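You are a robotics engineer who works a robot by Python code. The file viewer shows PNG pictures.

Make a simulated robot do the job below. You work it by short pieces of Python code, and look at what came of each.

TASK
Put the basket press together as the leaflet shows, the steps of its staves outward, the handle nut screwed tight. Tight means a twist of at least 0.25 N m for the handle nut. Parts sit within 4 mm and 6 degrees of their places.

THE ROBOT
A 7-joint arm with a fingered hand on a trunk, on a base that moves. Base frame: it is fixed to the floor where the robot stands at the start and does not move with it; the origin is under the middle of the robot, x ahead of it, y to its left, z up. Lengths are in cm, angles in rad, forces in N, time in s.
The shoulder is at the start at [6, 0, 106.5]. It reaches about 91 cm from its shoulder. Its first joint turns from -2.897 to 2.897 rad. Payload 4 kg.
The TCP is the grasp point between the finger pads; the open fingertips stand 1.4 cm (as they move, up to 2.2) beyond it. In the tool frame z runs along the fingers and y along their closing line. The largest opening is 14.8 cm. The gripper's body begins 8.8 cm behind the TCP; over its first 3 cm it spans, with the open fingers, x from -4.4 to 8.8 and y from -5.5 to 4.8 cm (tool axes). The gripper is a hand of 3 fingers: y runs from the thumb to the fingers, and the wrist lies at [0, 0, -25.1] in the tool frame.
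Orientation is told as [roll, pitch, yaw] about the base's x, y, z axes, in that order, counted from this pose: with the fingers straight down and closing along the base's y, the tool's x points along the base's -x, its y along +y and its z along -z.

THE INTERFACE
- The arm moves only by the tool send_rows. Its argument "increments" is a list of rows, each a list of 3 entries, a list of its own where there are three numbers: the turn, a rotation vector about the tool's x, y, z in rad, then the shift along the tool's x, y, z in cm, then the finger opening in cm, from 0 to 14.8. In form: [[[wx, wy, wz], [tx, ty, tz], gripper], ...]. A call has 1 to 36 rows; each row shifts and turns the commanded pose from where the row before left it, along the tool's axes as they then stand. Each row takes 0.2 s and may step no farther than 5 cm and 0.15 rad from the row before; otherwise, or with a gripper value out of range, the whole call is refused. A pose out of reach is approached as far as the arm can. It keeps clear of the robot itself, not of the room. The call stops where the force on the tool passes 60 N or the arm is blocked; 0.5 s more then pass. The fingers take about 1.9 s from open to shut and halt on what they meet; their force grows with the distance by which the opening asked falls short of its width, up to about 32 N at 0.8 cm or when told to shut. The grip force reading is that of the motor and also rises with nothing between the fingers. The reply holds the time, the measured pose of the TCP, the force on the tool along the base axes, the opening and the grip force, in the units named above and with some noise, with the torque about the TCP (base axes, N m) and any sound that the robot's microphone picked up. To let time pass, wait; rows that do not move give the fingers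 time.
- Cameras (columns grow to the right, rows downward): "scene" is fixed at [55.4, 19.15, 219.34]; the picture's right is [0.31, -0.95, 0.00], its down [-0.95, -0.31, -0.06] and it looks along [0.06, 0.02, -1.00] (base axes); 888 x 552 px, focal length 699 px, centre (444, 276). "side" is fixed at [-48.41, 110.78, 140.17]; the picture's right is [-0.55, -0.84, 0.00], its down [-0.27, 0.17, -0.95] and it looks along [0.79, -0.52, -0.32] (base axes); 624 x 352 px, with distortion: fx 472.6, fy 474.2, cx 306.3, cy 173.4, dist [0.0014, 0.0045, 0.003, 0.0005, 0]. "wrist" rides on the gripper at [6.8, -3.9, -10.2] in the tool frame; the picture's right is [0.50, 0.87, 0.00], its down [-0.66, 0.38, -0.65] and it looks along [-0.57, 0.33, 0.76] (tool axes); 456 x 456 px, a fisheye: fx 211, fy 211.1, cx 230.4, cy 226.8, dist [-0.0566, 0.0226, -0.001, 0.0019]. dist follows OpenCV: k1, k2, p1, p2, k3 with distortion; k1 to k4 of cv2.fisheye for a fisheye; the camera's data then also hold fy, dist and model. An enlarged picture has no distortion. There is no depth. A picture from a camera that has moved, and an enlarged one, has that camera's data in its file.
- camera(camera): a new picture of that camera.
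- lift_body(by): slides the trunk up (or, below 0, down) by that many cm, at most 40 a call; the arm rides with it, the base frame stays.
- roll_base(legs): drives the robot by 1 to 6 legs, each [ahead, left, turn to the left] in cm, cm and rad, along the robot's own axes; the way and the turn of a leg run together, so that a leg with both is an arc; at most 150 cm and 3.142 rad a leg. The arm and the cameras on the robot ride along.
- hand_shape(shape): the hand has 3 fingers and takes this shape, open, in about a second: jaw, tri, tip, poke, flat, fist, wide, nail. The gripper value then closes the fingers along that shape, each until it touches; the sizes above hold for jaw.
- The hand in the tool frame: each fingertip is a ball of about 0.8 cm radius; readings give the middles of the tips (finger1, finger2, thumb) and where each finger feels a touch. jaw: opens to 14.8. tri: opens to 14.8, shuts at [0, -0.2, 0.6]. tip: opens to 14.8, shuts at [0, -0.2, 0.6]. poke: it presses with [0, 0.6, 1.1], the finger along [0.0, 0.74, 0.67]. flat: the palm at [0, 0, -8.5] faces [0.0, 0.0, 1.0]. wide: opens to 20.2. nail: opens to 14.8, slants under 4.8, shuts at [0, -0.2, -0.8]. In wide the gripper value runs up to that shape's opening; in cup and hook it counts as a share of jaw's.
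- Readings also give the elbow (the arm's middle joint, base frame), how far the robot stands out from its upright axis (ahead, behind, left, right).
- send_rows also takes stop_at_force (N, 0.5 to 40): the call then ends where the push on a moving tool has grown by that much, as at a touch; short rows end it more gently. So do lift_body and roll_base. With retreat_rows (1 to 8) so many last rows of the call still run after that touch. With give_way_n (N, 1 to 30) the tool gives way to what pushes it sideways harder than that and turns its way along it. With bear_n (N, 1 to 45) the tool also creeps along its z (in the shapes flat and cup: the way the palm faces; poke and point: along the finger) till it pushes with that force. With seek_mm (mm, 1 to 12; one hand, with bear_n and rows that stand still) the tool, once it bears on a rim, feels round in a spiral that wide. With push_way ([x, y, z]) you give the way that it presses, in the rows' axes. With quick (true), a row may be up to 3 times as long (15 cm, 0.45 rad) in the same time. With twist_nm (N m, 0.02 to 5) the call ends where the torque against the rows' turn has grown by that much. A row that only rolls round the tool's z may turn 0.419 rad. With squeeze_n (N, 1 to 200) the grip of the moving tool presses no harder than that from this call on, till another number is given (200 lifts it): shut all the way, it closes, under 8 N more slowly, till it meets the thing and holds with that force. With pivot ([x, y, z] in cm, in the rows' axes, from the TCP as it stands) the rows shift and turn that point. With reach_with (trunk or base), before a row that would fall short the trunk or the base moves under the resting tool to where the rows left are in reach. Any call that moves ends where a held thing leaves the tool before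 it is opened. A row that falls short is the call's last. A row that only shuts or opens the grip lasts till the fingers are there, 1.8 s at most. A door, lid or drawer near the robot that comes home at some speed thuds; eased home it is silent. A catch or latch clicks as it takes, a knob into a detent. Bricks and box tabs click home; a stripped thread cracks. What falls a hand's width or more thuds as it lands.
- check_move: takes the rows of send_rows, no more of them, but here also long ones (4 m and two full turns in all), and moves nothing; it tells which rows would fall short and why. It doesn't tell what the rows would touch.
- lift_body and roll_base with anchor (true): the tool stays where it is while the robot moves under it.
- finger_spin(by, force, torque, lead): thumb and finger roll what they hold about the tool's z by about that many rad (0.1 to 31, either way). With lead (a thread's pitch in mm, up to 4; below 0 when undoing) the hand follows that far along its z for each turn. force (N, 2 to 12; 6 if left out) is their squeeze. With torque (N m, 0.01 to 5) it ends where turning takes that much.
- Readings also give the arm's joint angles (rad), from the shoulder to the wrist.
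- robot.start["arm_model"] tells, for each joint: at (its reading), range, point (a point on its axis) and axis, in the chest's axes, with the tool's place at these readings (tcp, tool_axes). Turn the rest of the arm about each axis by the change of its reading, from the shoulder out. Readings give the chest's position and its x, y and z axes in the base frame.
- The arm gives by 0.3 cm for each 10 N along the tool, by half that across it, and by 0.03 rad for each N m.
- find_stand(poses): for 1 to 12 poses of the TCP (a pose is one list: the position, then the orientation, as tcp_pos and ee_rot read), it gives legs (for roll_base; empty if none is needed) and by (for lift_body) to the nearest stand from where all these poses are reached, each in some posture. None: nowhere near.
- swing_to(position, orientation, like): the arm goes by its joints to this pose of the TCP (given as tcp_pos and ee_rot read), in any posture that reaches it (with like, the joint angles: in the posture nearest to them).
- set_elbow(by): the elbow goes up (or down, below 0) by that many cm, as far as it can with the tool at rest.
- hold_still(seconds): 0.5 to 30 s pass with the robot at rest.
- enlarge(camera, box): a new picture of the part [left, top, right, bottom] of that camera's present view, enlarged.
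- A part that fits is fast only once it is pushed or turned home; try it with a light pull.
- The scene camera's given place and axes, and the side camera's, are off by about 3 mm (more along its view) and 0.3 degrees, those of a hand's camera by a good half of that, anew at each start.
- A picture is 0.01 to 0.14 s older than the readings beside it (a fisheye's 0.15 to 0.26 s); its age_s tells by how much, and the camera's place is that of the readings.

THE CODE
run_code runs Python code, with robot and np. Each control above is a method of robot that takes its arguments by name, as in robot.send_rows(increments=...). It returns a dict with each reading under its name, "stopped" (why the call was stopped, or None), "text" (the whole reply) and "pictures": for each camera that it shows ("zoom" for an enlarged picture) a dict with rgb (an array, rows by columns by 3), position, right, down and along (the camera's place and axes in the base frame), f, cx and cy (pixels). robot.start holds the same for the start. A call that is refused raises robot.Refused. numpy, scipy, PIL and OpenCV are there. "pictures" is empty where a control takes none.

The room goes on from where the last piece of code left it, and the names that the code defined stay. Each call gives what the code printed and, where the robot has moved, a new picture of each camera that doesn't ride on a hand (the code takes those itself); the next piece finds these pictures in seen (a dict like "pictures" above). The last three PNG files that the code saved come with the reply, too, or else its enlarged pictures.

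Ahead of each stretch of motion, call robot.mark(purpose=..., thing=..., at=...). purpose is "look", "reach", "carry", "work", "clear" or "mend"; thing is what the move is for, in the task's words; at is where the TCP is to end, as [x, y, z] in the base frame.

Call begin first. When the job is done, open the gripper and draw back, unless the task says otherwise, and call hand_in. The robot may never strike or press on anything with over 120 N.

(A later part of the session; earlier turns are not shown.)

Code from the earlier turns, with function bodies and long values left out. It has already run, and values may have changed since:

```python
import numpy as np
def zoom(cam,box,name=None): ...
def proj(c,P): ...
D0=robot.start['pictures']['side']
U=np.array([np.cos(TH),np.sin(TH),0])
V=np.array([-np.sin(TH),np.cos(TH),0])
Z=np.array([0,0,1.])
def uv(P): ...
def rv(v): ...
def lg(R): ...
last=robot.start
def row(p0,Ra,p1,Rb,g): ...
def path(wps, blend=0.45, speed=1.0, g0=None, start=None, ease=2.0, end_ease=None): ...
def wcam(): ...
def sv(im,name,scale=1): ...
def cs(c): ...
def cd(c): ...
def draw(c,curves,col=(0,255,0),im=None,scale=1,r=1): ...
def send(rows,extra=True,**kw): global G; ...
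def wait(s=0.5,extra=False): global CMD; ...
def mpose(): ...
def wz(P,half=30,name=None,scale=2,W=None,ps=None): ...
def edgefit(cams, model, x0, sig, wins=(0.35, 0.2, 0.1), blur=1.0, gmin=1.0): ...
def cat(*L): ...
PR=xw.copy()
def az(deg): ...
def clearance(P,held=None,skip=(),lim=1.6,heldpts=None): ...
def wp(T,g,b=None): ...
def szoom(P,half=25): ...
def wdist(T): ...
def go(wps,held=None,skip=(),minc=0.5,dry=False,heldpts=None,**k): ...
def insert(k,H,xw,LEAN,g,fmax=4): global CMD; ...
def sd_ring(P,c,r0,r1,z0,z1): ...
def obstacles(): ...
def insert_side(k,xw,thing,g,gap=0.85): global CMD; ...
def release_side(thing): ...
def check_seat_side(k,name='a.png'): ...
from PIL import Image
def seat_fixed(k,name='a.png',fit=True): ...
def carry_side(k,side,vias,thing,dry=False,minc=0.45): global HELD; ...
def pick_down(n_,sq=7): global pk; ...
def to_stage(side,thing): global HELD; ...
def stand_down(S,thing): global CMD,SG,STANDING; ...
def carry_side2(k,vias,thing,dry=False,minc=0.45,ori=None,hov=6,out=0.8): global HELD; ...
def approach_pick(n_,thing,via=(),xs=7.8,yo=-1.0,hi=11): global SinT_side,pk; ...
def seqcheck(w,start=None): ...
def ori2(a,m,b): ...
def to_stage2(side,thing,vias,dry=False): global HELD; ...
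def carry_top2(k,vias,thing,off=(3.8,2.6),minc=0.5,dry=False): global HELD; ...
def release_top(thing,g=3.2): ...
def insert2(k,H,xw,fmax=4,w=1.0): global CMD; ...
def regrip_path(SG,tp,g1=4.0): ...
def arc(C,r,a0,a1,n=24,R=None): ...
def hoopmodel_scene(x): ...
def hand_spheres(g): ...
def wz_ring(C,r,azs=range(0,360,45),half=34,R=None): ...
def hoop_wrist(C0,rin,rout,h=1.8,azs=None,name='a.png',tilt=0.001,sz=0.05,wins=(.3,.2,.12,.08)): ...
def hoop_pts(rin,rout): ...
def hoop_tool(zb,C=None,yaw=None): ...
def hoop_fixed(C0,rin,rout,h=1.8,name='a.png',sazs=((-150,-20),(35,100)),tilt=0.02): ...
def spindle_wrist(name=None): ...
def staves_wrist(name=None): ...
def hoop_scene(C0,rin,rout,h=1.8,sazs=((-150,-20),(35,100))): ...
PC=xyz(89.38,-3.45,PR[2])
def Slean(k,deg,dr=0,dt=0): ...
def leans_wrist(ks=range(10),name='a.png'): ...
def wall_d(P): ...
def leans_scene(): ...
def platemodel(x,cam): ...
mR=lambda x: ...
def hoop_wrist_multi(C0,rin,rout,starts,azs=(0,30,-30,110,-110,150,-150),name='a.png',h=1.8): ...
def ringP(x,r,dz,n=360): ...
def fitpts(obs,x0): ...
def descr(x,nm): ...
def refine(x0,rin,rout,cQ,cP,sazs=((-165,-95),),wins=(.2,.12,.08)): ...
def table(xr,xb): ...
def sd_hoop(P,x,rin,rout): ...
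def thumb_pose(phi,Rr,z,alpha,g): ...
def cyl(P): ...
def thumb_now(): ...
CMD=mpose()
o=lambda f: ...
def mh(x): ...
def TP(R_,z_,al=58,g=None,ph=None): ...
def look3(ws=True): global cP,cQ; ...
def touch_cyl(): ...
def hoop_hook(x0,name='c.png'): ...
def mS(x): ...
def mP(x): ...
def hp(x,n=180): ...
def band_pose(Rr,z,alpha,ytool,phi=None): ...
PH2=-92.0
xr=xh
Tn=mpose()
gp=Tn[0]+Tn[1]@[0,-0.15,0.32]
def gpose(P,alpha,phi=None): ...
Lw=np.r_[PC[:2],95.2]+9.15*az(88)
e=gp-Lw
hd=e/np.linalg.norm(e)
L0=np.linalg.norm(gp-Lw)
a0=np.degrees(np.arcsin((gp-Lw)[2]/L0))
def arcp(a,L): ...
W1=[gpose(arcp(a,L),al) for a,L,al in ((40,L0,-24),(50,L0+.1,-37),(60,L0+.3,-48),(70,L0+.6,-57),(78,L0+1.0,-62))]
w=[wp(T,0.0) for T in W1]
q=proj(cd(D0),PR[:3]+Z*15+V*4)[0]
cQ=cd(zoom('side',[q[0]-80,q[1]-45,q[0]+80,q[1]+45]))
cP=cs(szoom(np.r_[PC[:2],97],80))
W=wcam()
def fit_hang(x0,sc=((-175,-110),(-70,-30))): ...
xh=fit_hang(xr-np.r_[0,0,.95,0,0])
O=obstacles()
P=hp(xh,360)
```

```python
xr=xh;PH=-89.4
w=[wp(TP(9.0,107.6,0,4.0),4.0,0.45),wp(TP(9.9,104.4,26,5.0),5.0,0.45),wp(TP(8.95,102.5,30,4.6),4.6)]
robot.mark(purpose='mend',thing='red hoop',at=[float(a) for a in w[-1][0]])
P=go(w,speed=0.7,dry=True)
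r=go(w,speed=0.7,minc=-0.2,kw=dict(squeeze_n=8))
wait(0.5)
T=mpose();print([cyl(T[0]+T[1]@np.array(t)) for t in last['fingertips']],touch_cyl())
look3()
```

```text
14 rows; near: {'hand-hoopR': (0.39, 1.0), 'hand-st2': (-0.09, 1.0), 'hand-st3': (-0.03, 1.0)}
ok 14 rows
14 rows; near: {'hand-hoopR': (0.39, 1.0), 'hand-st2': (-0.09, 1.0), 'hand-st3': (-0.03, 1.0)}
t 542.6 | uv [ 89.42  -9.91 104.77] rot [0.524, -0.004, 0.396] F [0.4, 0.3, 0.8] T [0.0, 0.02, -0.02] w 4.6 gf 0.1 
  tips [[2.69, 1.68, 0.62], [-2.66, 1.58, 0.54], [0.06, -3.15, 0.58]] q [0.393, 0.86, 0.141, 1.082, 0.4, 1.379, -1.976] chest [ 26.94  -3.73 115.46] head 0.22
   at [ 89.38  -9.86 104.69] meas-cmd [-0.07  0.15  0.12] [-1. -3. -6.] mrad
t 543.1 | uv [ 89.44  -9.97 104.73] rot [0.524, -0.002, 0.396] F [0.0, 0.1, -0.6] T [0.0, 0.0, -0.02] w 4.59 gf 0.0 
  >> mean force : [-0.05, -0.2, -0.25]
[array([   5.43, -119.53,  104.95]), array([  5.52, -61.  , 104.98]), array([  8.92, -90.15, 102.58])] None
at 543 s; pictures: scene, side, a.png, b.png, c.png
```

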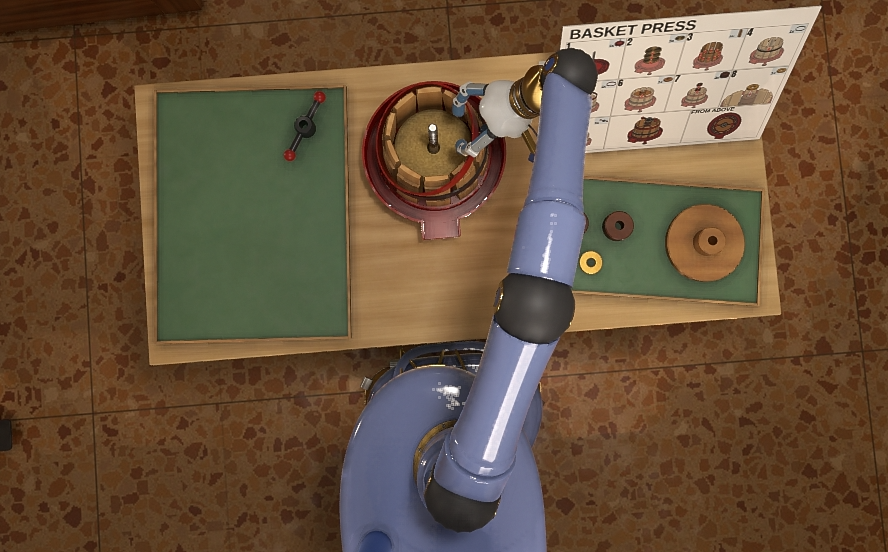

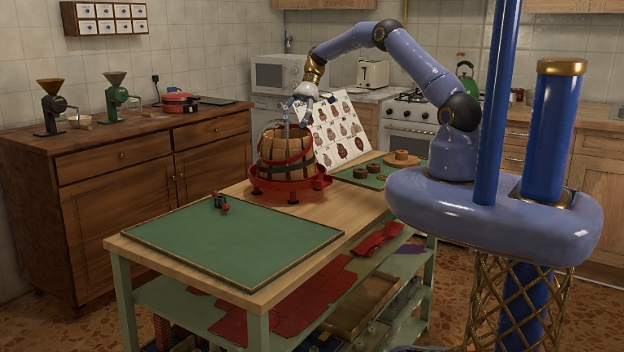

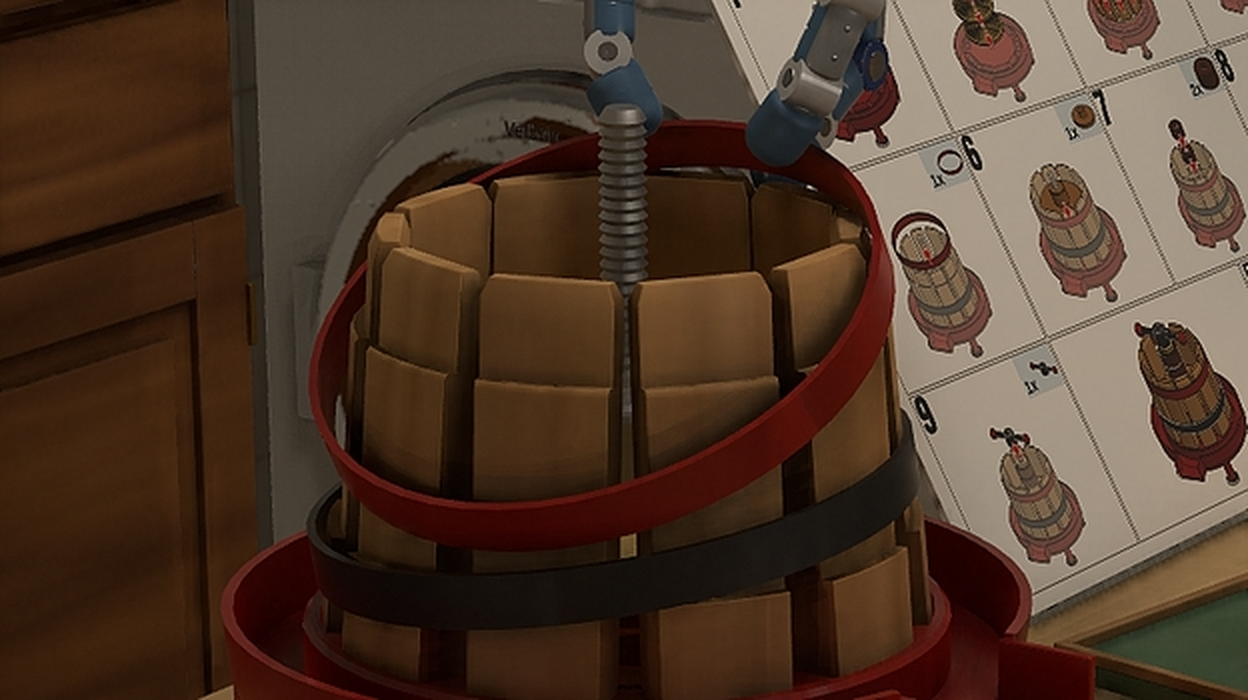

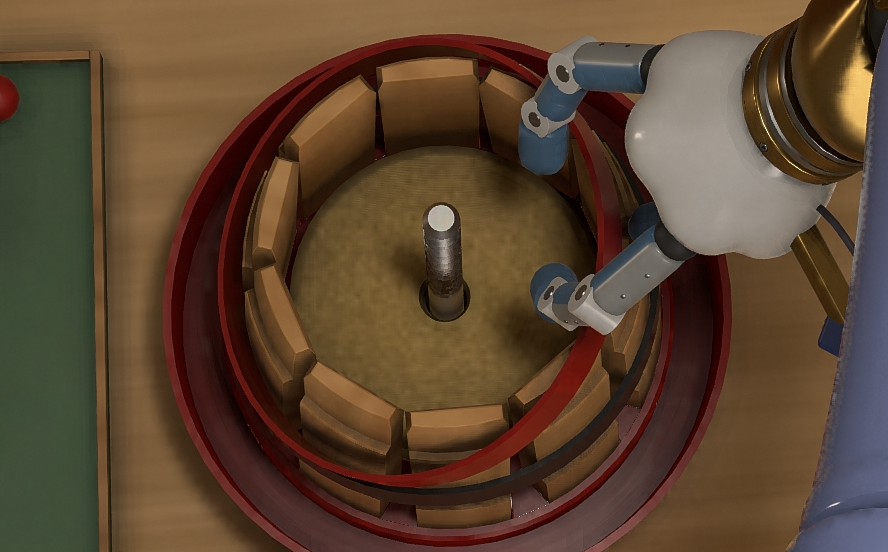

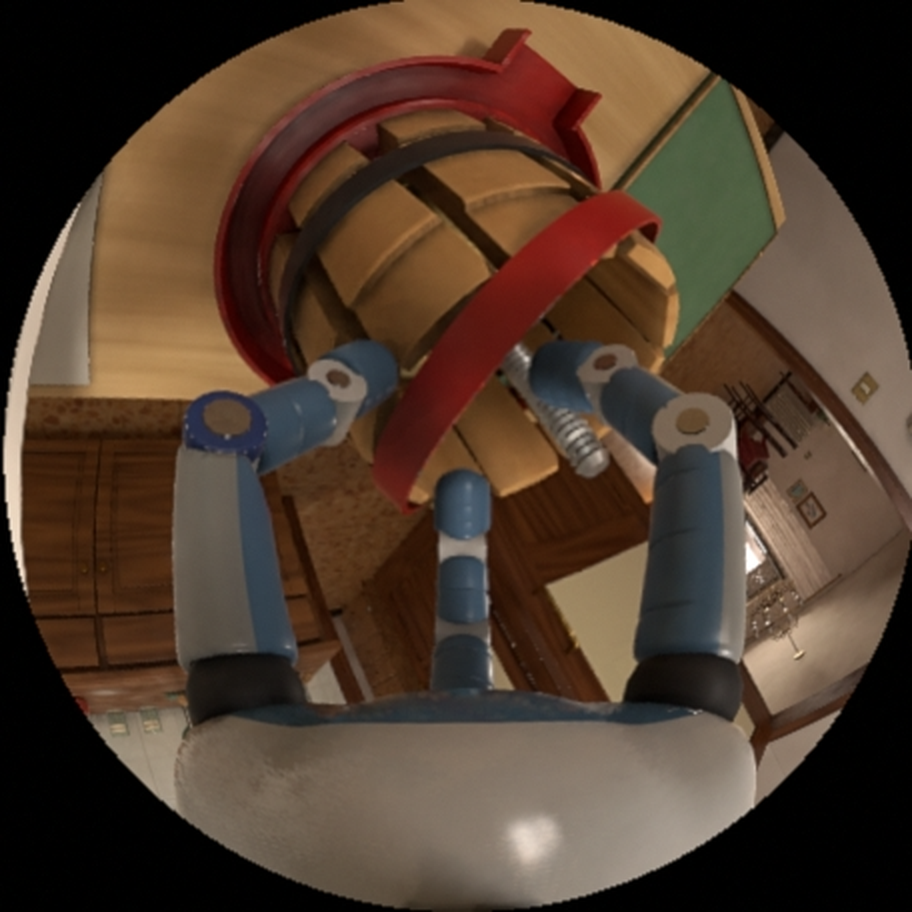

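```python
def prows(pts,al=30):
    # pts: (R,z,g) of the thumb tip, one row each
    p,R=CMD;rows=[]
    for R_,z_,g_ in pts:
        T=TP(R_,z_,al,g_);rows.append(row(p,R,T[0],T[1],g_));p,R=T
    return rows
rows=prows([(8.8,102.52,4.1),(8.6,102.55,3.6),(8.4,102.62,3.2),(8.2,102.72,3.2),(8.05,102.85,3.2),(7.92,103.02,3.2),(7.82,103.2,3.2),(7.75,103.35,3.2)])
r=send(rows,stop_at_force=5)
wait(0.5)
T=mpose();print([cyl(T[0]+T[1]@np.array(t)) for t in last['fingertips']],touch_cyl())
look3(False);xh=fit_hang(xr+np.r_[0,0,.3,(-0.035*U)[:2]])
z1=wz(T[0]+T[1]@[0,-1,0],55);sv(z1['rgb'],'c.png',2)
```

```text
t 545.8 | uv [ 89.36  -9.88 104.6 ] rot [0.512, -0.006, 0.401] F [2.1, -4.9, 1.3] T [-0.11, -0.03, 0.04] w 3.44 gf 5.3 | STOP: stopped in row 8: the force on the tool changed by as much as was asked; the commanded pose now lies on the row's line, as far along as the tool got
  tips [[1.5, 0.87, 0.32], [-1.48, 0.93, 0.3], [-0.08, -2.44, 0.56]] q [0.391, 0.86, 0.141, 1.08, 0.389, 1.377, -1.977] chest [ 26.98  -3.82 115.51] head 0.21
  >> touch : [None, None, [0.28, -2.39, 1.2]]
t 546.3 | uv [ 89.38  -9.87 104.6 ] rot [0.516, 0.006, 0.401] F [2.2, -4.9, 1.7] T [-0.18, -0.07, -0.03] w 3.48 gf 5.2 
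  >> mean force : [1.7, -4.61, 1.82]
  >> touch : [None, None, [0.29, -2.48, 1.28]]
[array([   5.75, -104.99,  104.84]), array([  5.69, -74.81, 104.88]), array([  8.39, -89.68, 102.96])] [None, None, array([  7.99, -91.93, 102.35])]
0.021 0.021
red bottom centre offset [-0.2   0.67] z 98.99 tilt 31.1 low side az 85.9
9.7 -1.8 [  7.64 -89.82 103.97] [ 8.96 85.69 93.98]
9.385 -1.8 [  7.37 -89.87 103.81] [ 8.7  86.82 94.14]
9.385 0 [  6.45 -90.73 105.36] [ 9.62 84.78 95.69]
9.7 0 [  6.72 -90.68 105.52] [ 9.9  86.69 95.52]
at 546 s; pictures: scene, side, a.png, b.png, c.png
```

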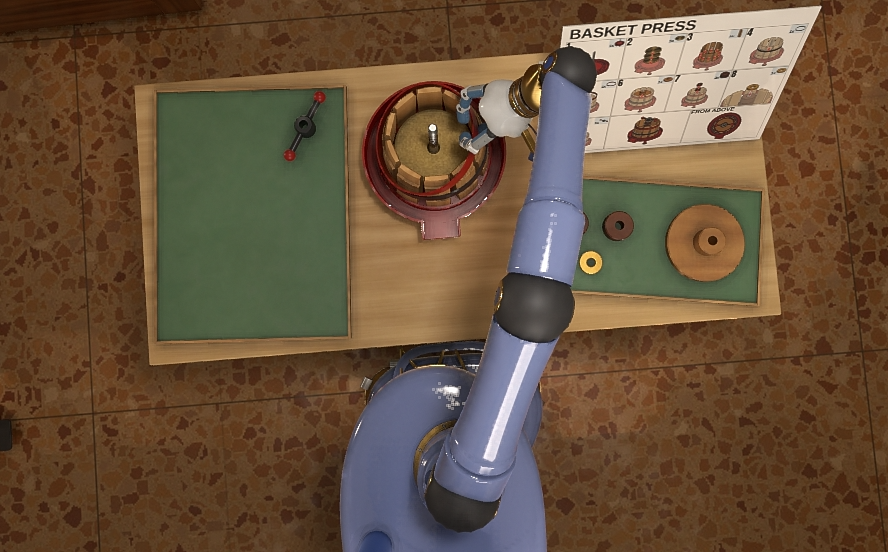

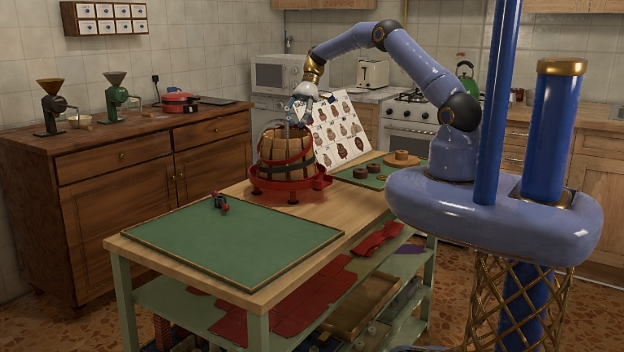

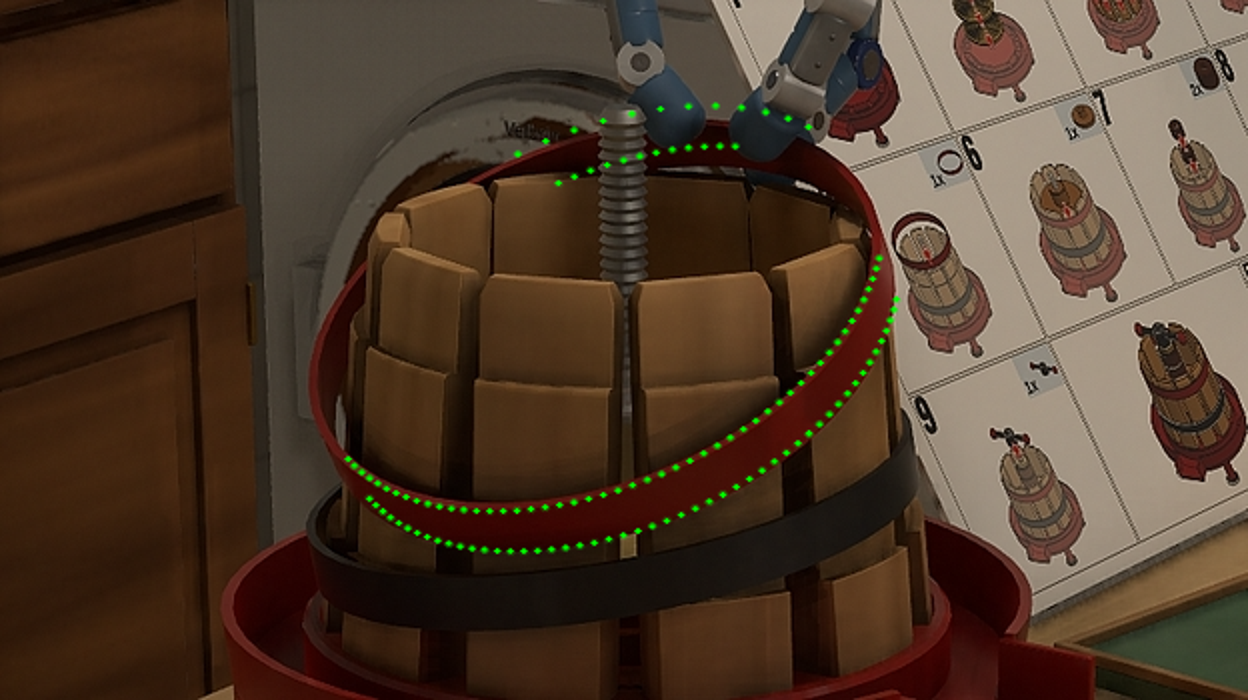

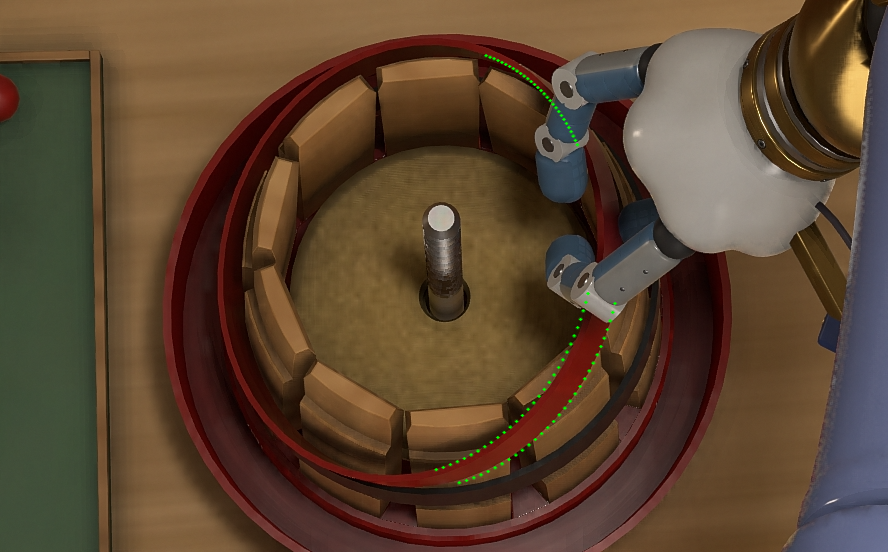

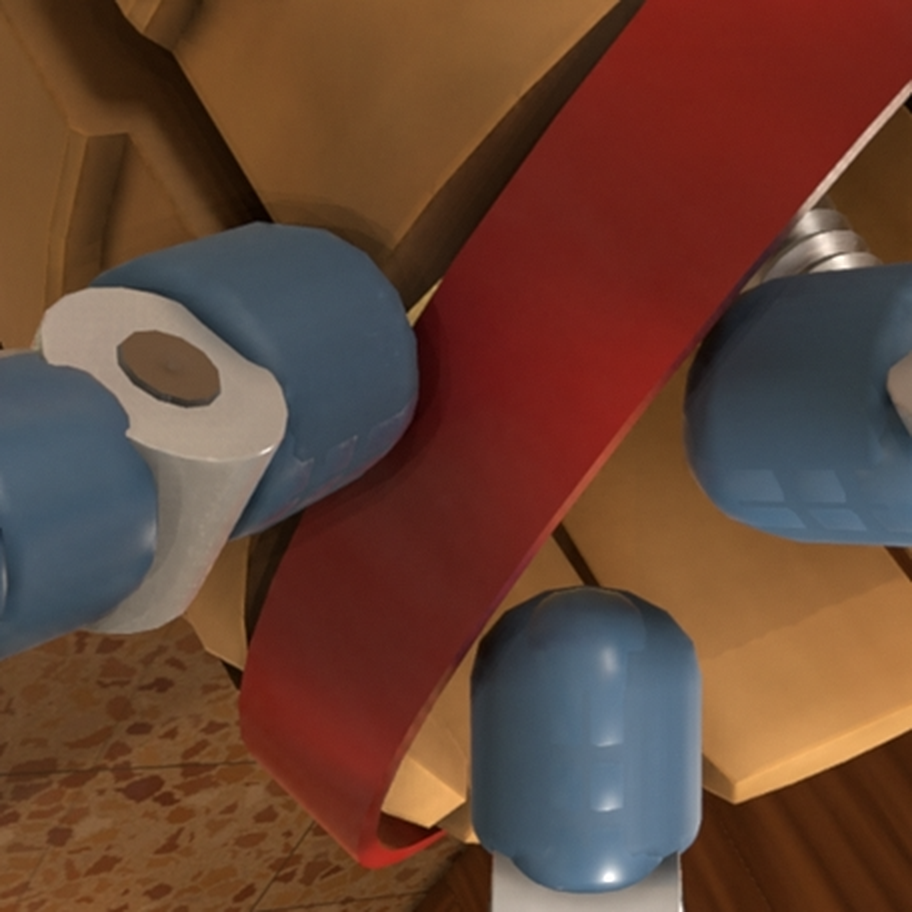

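```python
w=[wp(TP(8.7,103.05,36,4.6),4.6,0.3),wp(TP(8.55,103.0,54,4.6),4.6)]
rows,P=path(w,start=CMD,speed=0.55);print(clearance(P[1:],lim=1.0))
r=send(rows);wait(0.5);print(thumb_now(),touch_cyl())
if not r['stopped']:
    rows=prows([(8.4,103.0,4.6),(8.25,103.03,4.6),(8.1,103.15,4.6),(7.95,103.3,4.6),(7.8,103.46,4.6),(7.65,103.62,4.6),(7.5,103.78,4.6)],54)
    r=send(rows,stop_at_force=4);wait(0.5)
T=mpose();print([cyl(T[0]+T[1]@np.array(t)) for t in last['fingertips']],touch_cyl())
look3(False)
z1=wz(T[0]+T[1]@[0,-1,0],55);sv(z1['rgb'],'c.png',2)
```

```text
{('hand', 'st2'): (-0.31, 1.0), ('hand', 'st3'): (-0.33, 0.04), ('hand', 'hoopR'): (0.03, 0.04)}
t 548.1 | uv [ 89.47 -10.7  105.69] rot [0.942, 0.006, 0.403] F [2.7, -5.5, 1.9] T [-0.23, -0.08, 0.06] w 4.53 gf 0.0 
  tips [[2.75, 1.54, 0.64], [-2.65, 1.54, 0.59], [0.04, -3.2, 0.66]] q [0.564, 1.086, 0.286, 0.853, 0.597, 1.635, -2.04] chest [ 26.97  -3.85 115.51] head 0.21
  >> touch : [None, None, [0.42, -3.42, 1.52]]
   at [ 89.46 -10.71 105.74] meas-cmd [ 0.01 -0.04 -0.12] [-1.  6.  1.] mrad
t 548.6 | uv [ 89.46 -10.7  105.67] rot [0.944, 0.004, 0.403] F [2.1, -4.7, 0.9] T [-0.23, -0.05, 0.01] w 4.58 gf 0.1 
  >> mean force : [1.88, -5.48, 2.29]
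  >> touch : [None, None, [0.37, -3.35, 1.54]]
[  8.64 -89.75 102.94] [None, None, array([  8.03, -92.45, 102.18])]
t 549.9 | uv [ 89.36 -10.62 105.89] rot [0.938, 0.005, 0.404] F [0.2, -0.7, 0.1] T [-0.02, 0.0, 0.0] w 4.38 gf 0.0 | STOP: stopped in row 4: the force on the tool changed by as much as was asked; the commanded pose now lies on the row's line, as far along as the tool got
  tips [[2.75, 1.54, 0.64], [-2.65, 1.54, 0.59], [-0.03, -2.77, 0.6]] q [0.565, 1.077, 0.286, 0.866, 0.595, 1.628, -2.042] chest [ 26.98  -3.81 115.51] head 0.25
  >> touch : [None, None, [0.03, -2.58, 1.3]]
t 550.5 | uv [ 89.4  -10.46 105.87] rot [0.941, 0.006, 0.402] F [0.5, -0.2, 1.5] T [-0.06, -0.03, 0.03] w 4.57 gf 0.0 
  >> mean force : [1.08, -1.36, 0.34]
  >> touch : [None, None, [0.2, -2.91, 1.21]]
[array([   6.26, -115.97,  106.68]), array([  6.21, -64.63, 106.69]), array([  8.25, -90.01, 103.21])] [None, None, array([  7.76, -91.39, 102.74])]
at 551 s; pictures: scene, side, a.png, b.png, c.png
```

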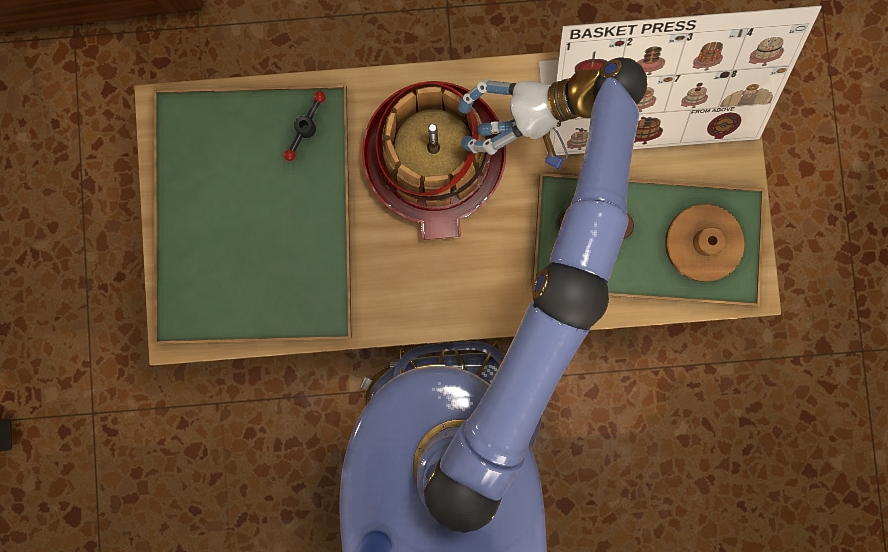

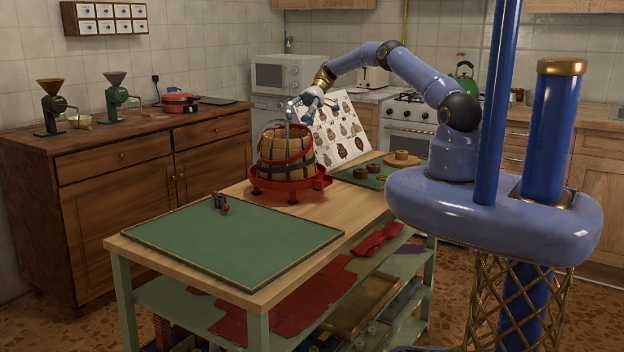

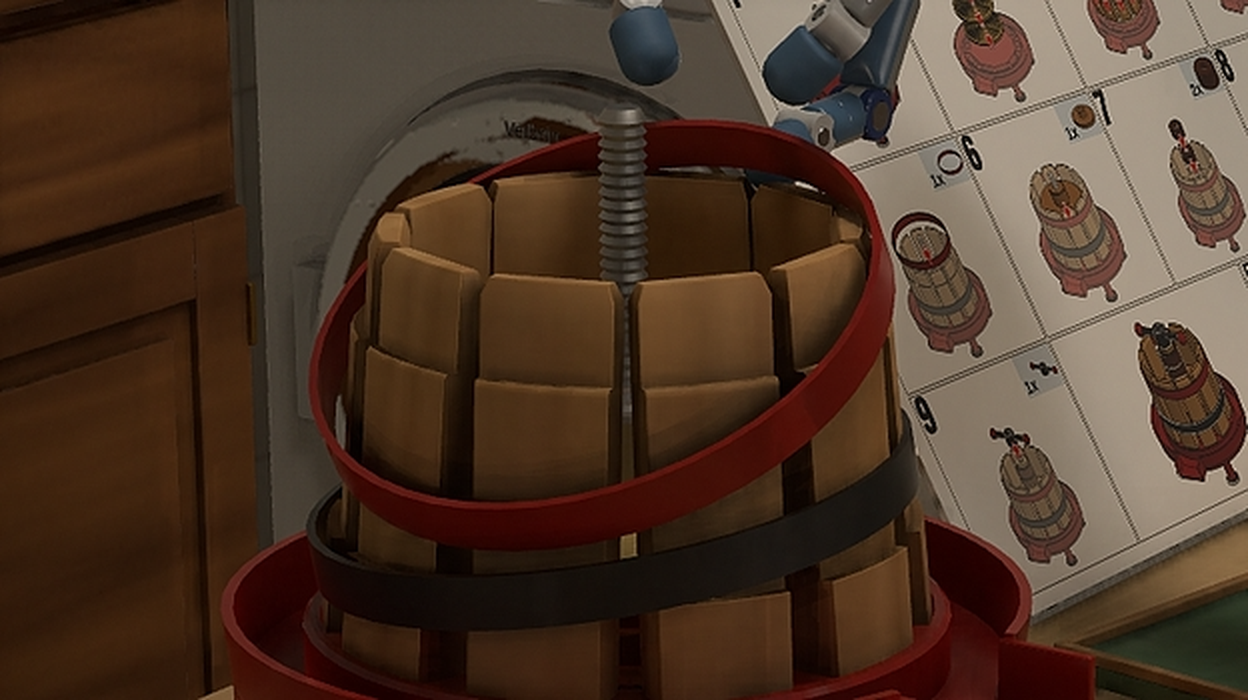

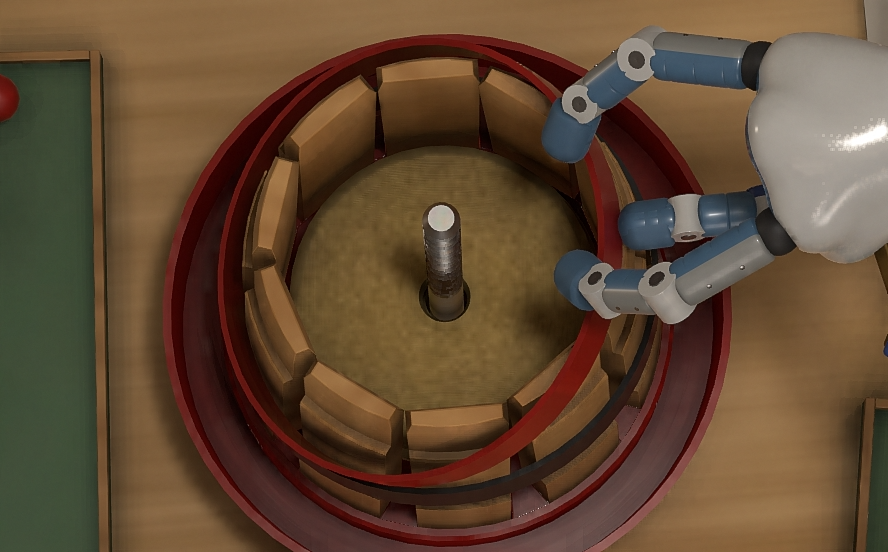

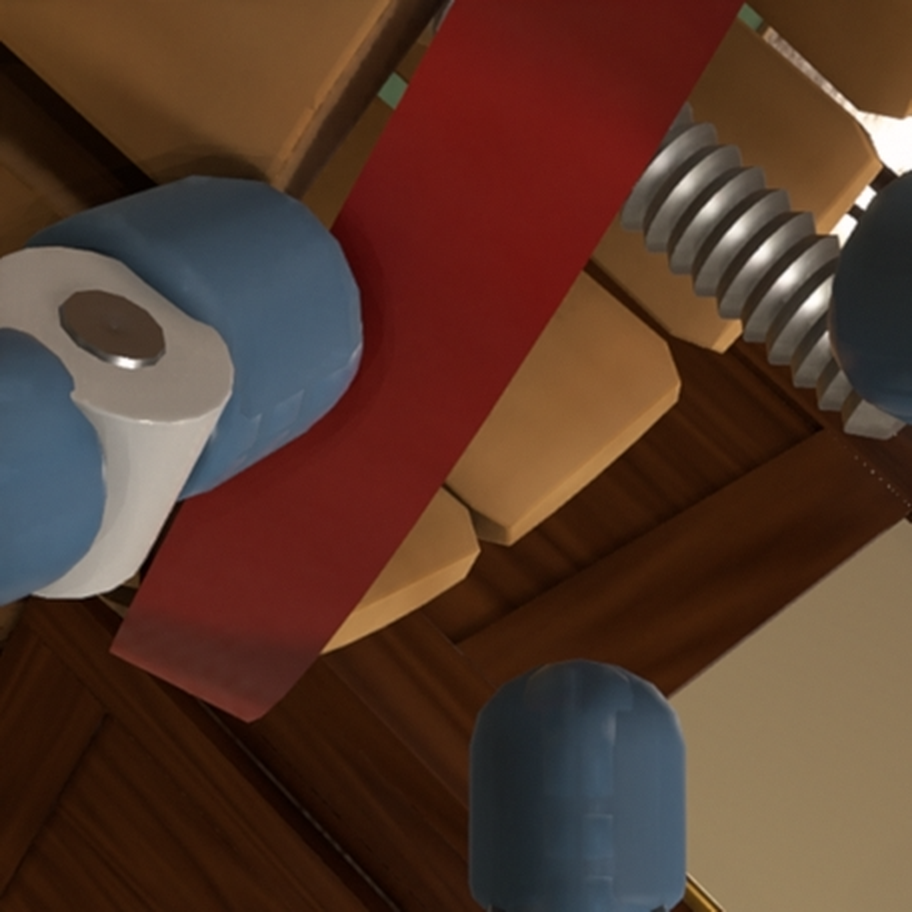

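```python
rows=prows([(8.12,103.33,4.6),(7.97,103.5,4.6),(7.82,103.67,4.6),(7.67,103.84,4.6),(7.52,104.0,4.6),(7.4,104.12,4.6)],54)
r=send(rows,stop_at_force=5);wait(0.5)
T=mpose();print([cyl(T[0]+T[1]@np.array(t)) for t in last['fingertips']],touch_cyl())
look3(False)
z1=wz(T[0]+T[1]@[0,-1,0],55);sv(z1['rgb'],'c.png',2)
def fit_multi(x0,dts=(0,2,4,6)):
    out=[]
    def mP2(x):
        R=rv(np.r_[x[3:5],0]);C=x[:3];return cat(arc(C,9.385,-190,-120,30,R),arc(C-1.8*R[:,2],9.7,-170,-120,20,R),arc(C,9.7,30,170,40,R))
    for dt in dts:
        R0_=rv(np.r_[x0[3:5],0]);Lp=ringP(x0,9.385,-1.8);Lp=Lp[Lp[:,2].argmin()];ax=np.cross(Z,R0_[:,2]);ax/=np.linalg.norm(ax);Q=rv(ax*np.radians(dt))
        x=np.r_[Lp+Q@(x0[:3]-Lp),lg(Q@R0_)[:2]]
        for it in range(2):
            x,e,n=edgefit([cQ],mS,x,[.1,.1,.3,.03,.03],wins=(.3,.2,.12,.08));x,e1,n=edgefit([cP],mP2,x,[.3,.3,.001,1e-4,1e-4],wins=(.15,.08))
        out.append((e+e1,x))
    out.sort(key=lambda a:a[0]);x=out[0][1];print([round(a[0],3) for a in out]);descr(x,'red')
    for r_,dz in ((9.7,-1.8),(9.385,-1.8),(9.385,0),(9.7,0)):
        c=np.array([cyl(p) for p in ringP(x,r_,dz)]);i=np.argmin(abs(c[:,1]+90));j=np.argmin(c[:,2]);print(r_,dz,c[i],c[j])
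    Image.fromarray(draw(cQ,[mS(x)[0]])).resize((1248,700)).save('a.png');Image.fromarray(draw(cP,[mP2(x)[0]])).save('b.png')
    return x
xh=fit_multi(xr)
```

```text
t 552.3 | uv [ 89.47  -9.78 106.72] rot [0.939, 0.003, 0.403] F [0.6, -2.3, 0.2] T [-0.09, 0.01, 0.02] w 4.47 gf 0.0 | STOP: stopped in row 6: the force on the tool changed by as much as was asked; the commanded pose now lies on the row's line, as far along as the tool got
  tips [[2.75, 1.54, 0.64], [-2.65, 1.54, 0.59], [0.07, -3.06, 0.66]] q [0.557, 1.056, 0.293, 0.881, 0.6, 1.623, -2.028] chest [ 26.98  -3.81 115.51] head 0.22
  >> touch : [None, None, [0.22, -3.02, 1.33]]
t 552.8 | uv [ 89.46  -9.79 106.68] rot [0.936, 0.003, 0.402] F [0.6, -3.8, 1.5] T [-0.1, -0.03, 0.01] w 4.44 gf 0.2 
  >> mean force : [0.82, -3.26, 0.96]
  >> touch : [None, None, [0.12, -2.98, 1.23]]
[array([   5.67, -118.02,  107.6 ]), array([  5.69, -61.23, 107.61]), array([  7.53, -89.09, 103.98])] [None, None, array([  7.18, -90.2 , 103.6 ])]
[0.032, 0.043, 0.05, 0.05]
red bottom centre offset [0.05 1.2 ] z 98.9 tilt 30.9 low side az 92.0
9.7 -1.8 [  7.12 -90.33 103.88] [ 9.53 89.65 93.91]
9.385 -1.8 [  6.85 -90.31 103.72] [ 9.26 90.66 94.07]
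9.385 0 [  5.92 -90.68 105.26] [10.18 88.94 95.62]
9.7 0 [  6.19 -90.68 105.42] [10.45 88.93 95.46]
at 553 s; pictures: scene, side, c.png, a.png, b.png
```

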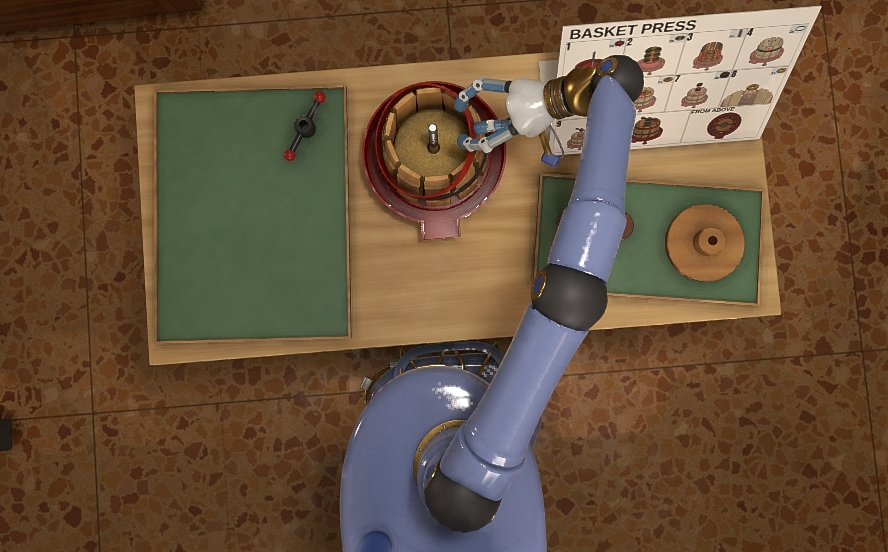

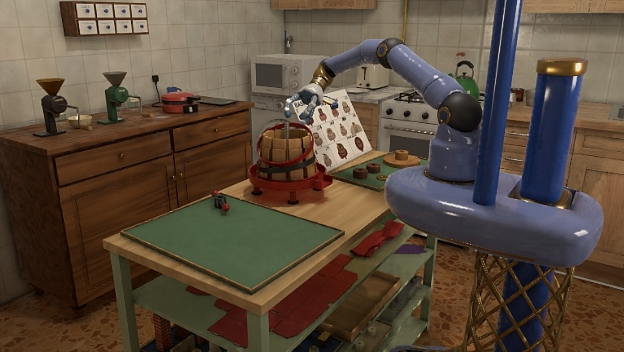

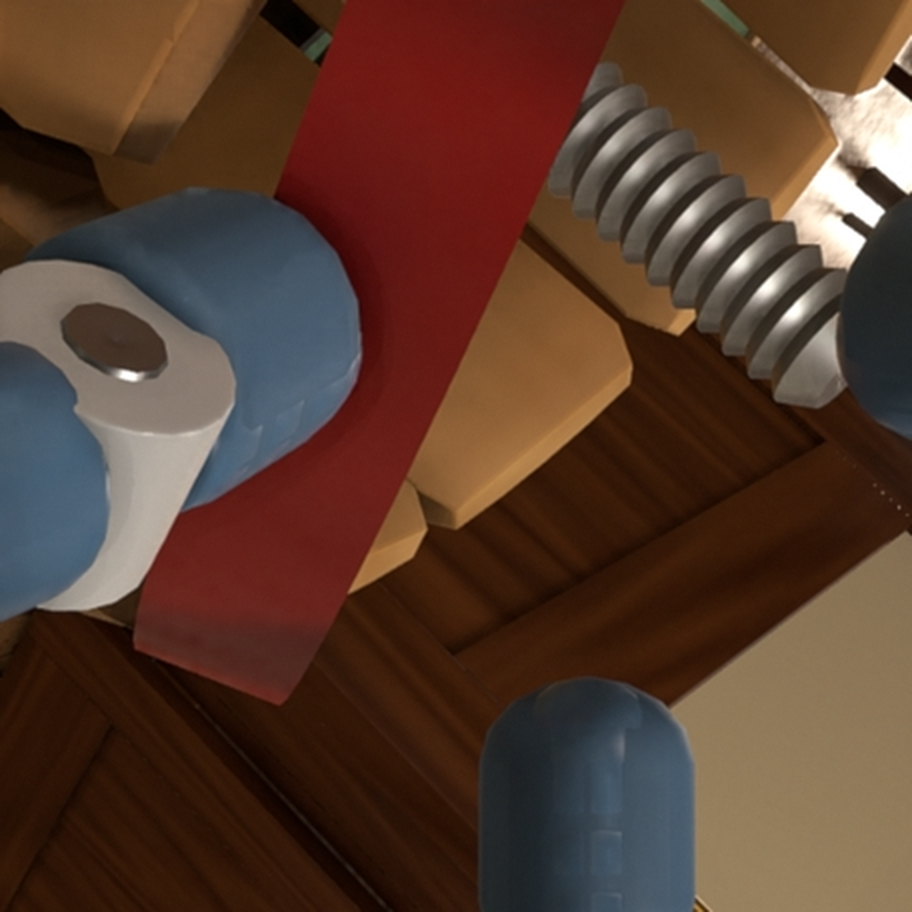

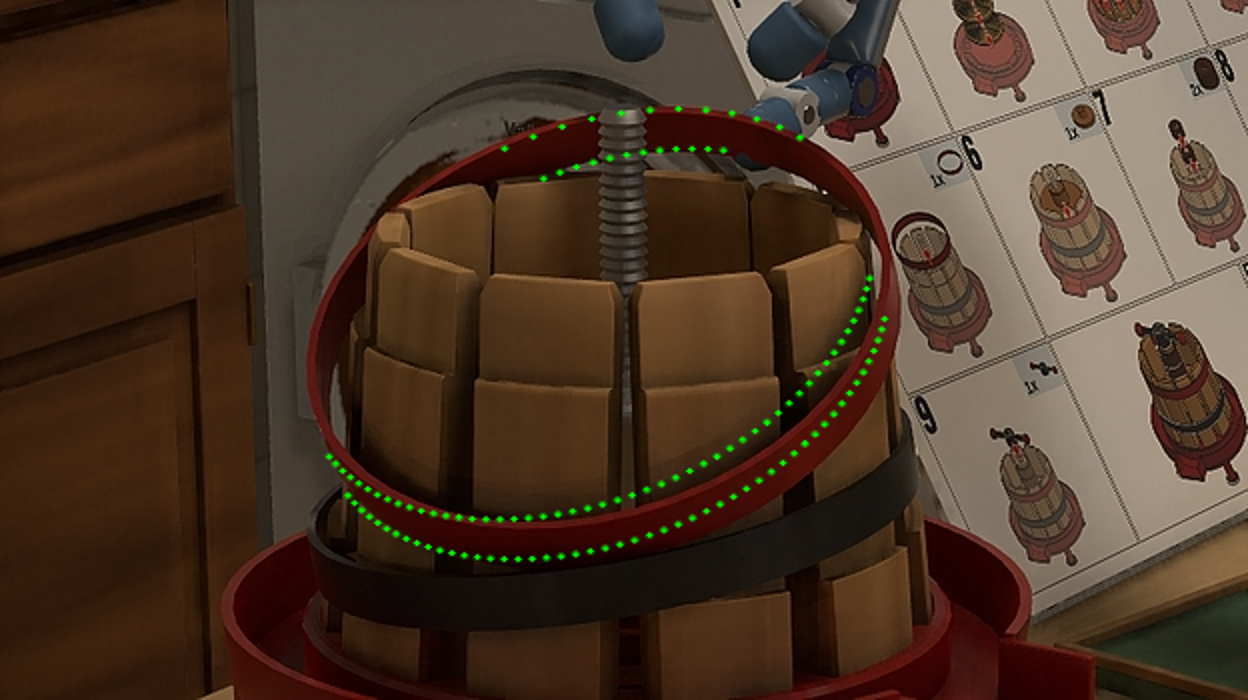

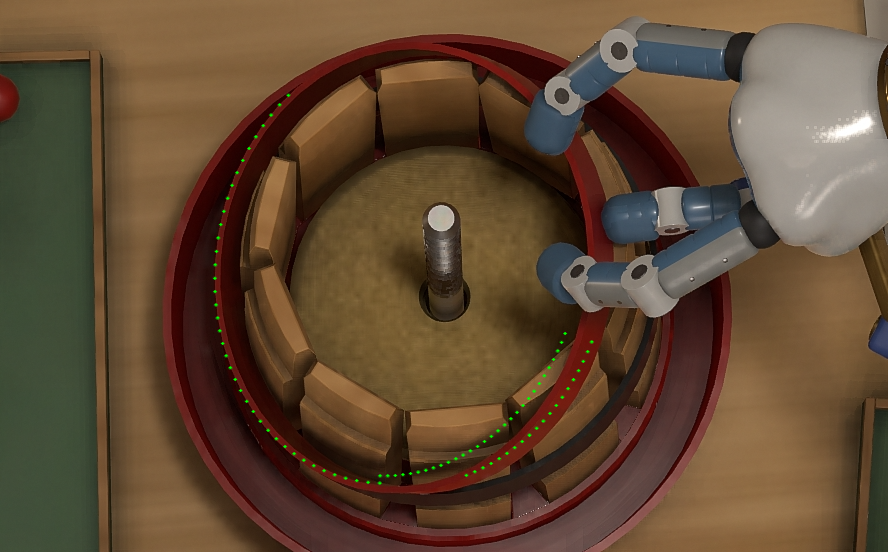

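```python
sv(cQ['rgb'],'a.png',2)
obs=[(cQ,2,9.70,-1.8,[(420,548),(520,572),(620,567),(720,533),(810,477),(880,390)]),
     (cQ,2,9.70,0,[(400,500),(500,525),(600,525),(700,495),(800,430),(860,360)]),
     (cQ,2,9.385,-1.8,[(680,150),(600,158),(560,171)]),
     (cP,1,9.385,0,[(583,220),(582,320),(555,390),(500,450),(420,484),(350,478),(260,410),(228,330),(228,230)])]
xf=fitpts(obs,xh);descr(xf,'pts')
xh=fit_multi(xf,dts=(0,))
O=obstacles();P=hp(xh,360)
for k in [f'st{i}' for i in range(10)]+['hoopB']:
    d=O[k](P);i=d.argmin();print(k,d[i].round(2),cyl(P[i]))
c=np.array([cyl(p) for p in ringP(xh,9.7,-1.8,36)]);print(c[np.argsort(c[:,1])][4:18])
```

```text
res 0.83
pts bottom centre offset [-0.23  1.07] z 98.68 tilt 31.2 low side az 100.8
[0.01]
red bottom centre offset [-0.21  1.16] z 98.73 tilt 30.9 low side az 100.9
9.7 -1.8 [  7.2  -89.98 103.66] [  9.5  100.18  93.75]
9.385 -1.8 [  6.92 -90.03 103.5 ] [ 9.23 98.14 93.92]
9.385 0 [  6.   -90.14 105.06] [10.15 99.32 95.46]
9.7 0 [  6.28 -90.02 105.22] [10.43 98.37 95.3 ]
st0 -0.36 [  8.28 -12.22 102.07]
st1 -0.38 [  8.   -24.35 102.19]
st2 0.77 [  7.13 -53.69 103.29]
st3 0.13 [   7.64 -124.05  102.67]
st4 -0.29 [   7.91 -131.83  102.3 ]
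st5 0.33 [   8.75 -163.34  102.06]
st6 0.04 [  9.41 132.16  94.63]
st7 -0.22 [ 9.24 96.11 93.93]
st8 -0.16 [ 9.29 83.98 94.12]
st9 0.19 [ 9.62 49.83 95.82]
hoopB 0.01 [  9.74 136.12  94.68]
[[   8.28 -133.85  102.3 ]
 [   7.88 -122.51  102.86]
 [   7.53 -110.23  103.29]
 [   7.28  -97.06  103.57]
 [   7.16  -83.29  103.7 ]
 [   7.19  -69.37  103.67]
 [   7.37  -55.81  103.48]
 [   7.67  -43.    103.14]
 [   8.05  -31.12  102.65]
 [   8.47  -20.17  102.04]
 [   8.88  -10.04  101.33]
 [   9.24   -0.55  100.53]
 [   9.55    8.5    99.67]
 [   9.55    8.5    99.67]]
at 553 s; pictures: a.png, b.png
```

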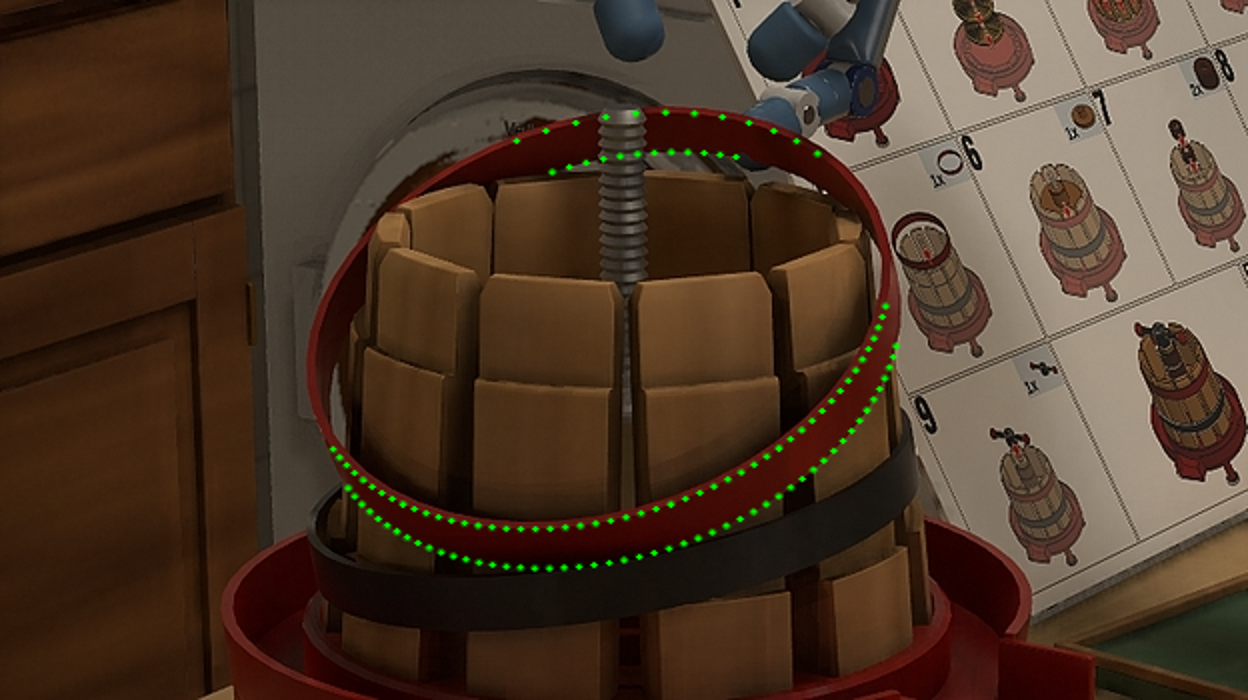

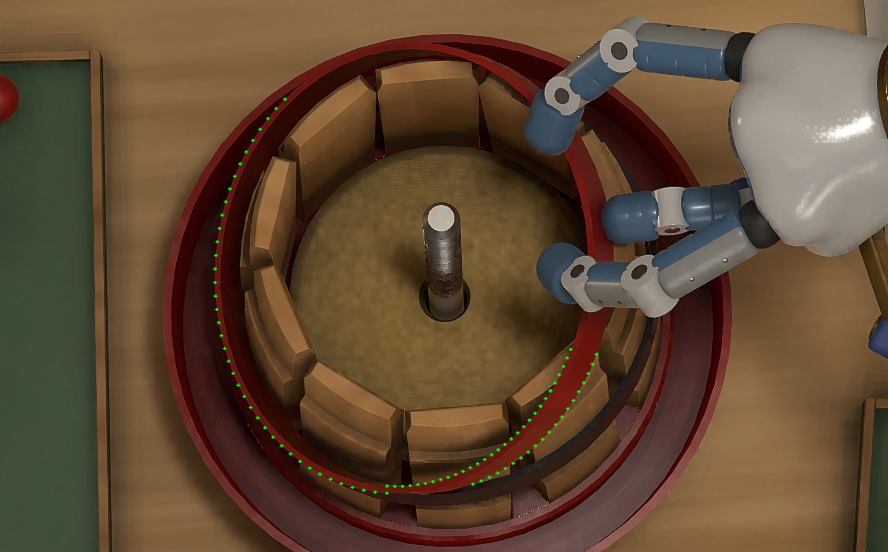

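```python
xr=xh
rows=prows([(7.8,103.9,4.6),(8.0,103.6,4.6),(7.95,103.3,4.6),(7.75,103.25,4.6),(7.5,103.3,4.6),(7.25,103.42,4.6),(7.0,103.55,4.6),(6.75,103.66,4.6),(6.5,103.76,4.6),(6.3,103.82,4.6)],54)
r=send(rows,stop_at_force=7);wait(0.5)
T=mpose();print([cyl(T[0]+T[1]@np.array(t)) for t in last['fingertips']],touch_cyl())
look3(False)
z1=wz(T[0]+T[1]@[0,-1,0],55);sv(z1['rgb'],'c.png',2)
xh=fit_multi(xr)
```

```text
t 555.3 | uv [ 89.47  -8.25 106.58] rot [0.948, -0.006, 0.401] F [-0.1, 0.3, -1.1] T [0.0, 0.01, 0.01] w 4.65 gf 0.0 
  tips [[2.75, 1.54, 0.64], [-2.65, 1.54, 0.59], [0.04, -3.12, 0.65]] q [0.553, 1.03, 0.307, 0.948, 0.611, 1.574, -2.046] chest [ 26.99  -3.79 115.51] head 0.22
  >> touch : [None, None, [-0.02, -2.38, 0.31]]
   at [ 89.48  -8.28 106.6 ] meas-cmd [ 0.05  0.13 -0.08] [ 6. -5. -1.] mrad
t 555.8 | uv [ 89.45  -8.27 106.58] rot [0.948, -0.006, 0.401] F [0.6, 0.3, -0.4] T [0.01, 0.02, -0.02] w 4.5 gf 0.0 
  >> mean force : [0.15, -0.54, -1.13]
  >> touch : [None, None, [0.06, -2.45, 0.33]]
[array([   4.37, -127.76,  107.46]), array([  4.39, -51.63, 107.52]), array([  6.08, -89.43, 103.81])] [None, None, array([  6.  , -89.46, 104.41])]
[0.039, 0.04, 0.045, 0.052]
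red bottom centre offset [-0.46  1.25] z 99.1 tilt 34.5 low side az 97.8
9.7 -1.8 [  6.74 -90.43 104.58] [ 9.29 96.9  93.61]
9.385 -1.8 [  6.48 -90.57 104.4 ] [ 9.04 99.04 93.78]
9.385 0 [  5.45 -90.41 105.89] [10.05 97.04 95.27]
9.7 0 [  5.71 -90.2  106.07] [10.31 96.99 95.09]
at 556 s; pictures: scene, side, c.png, a.png, b.png
```

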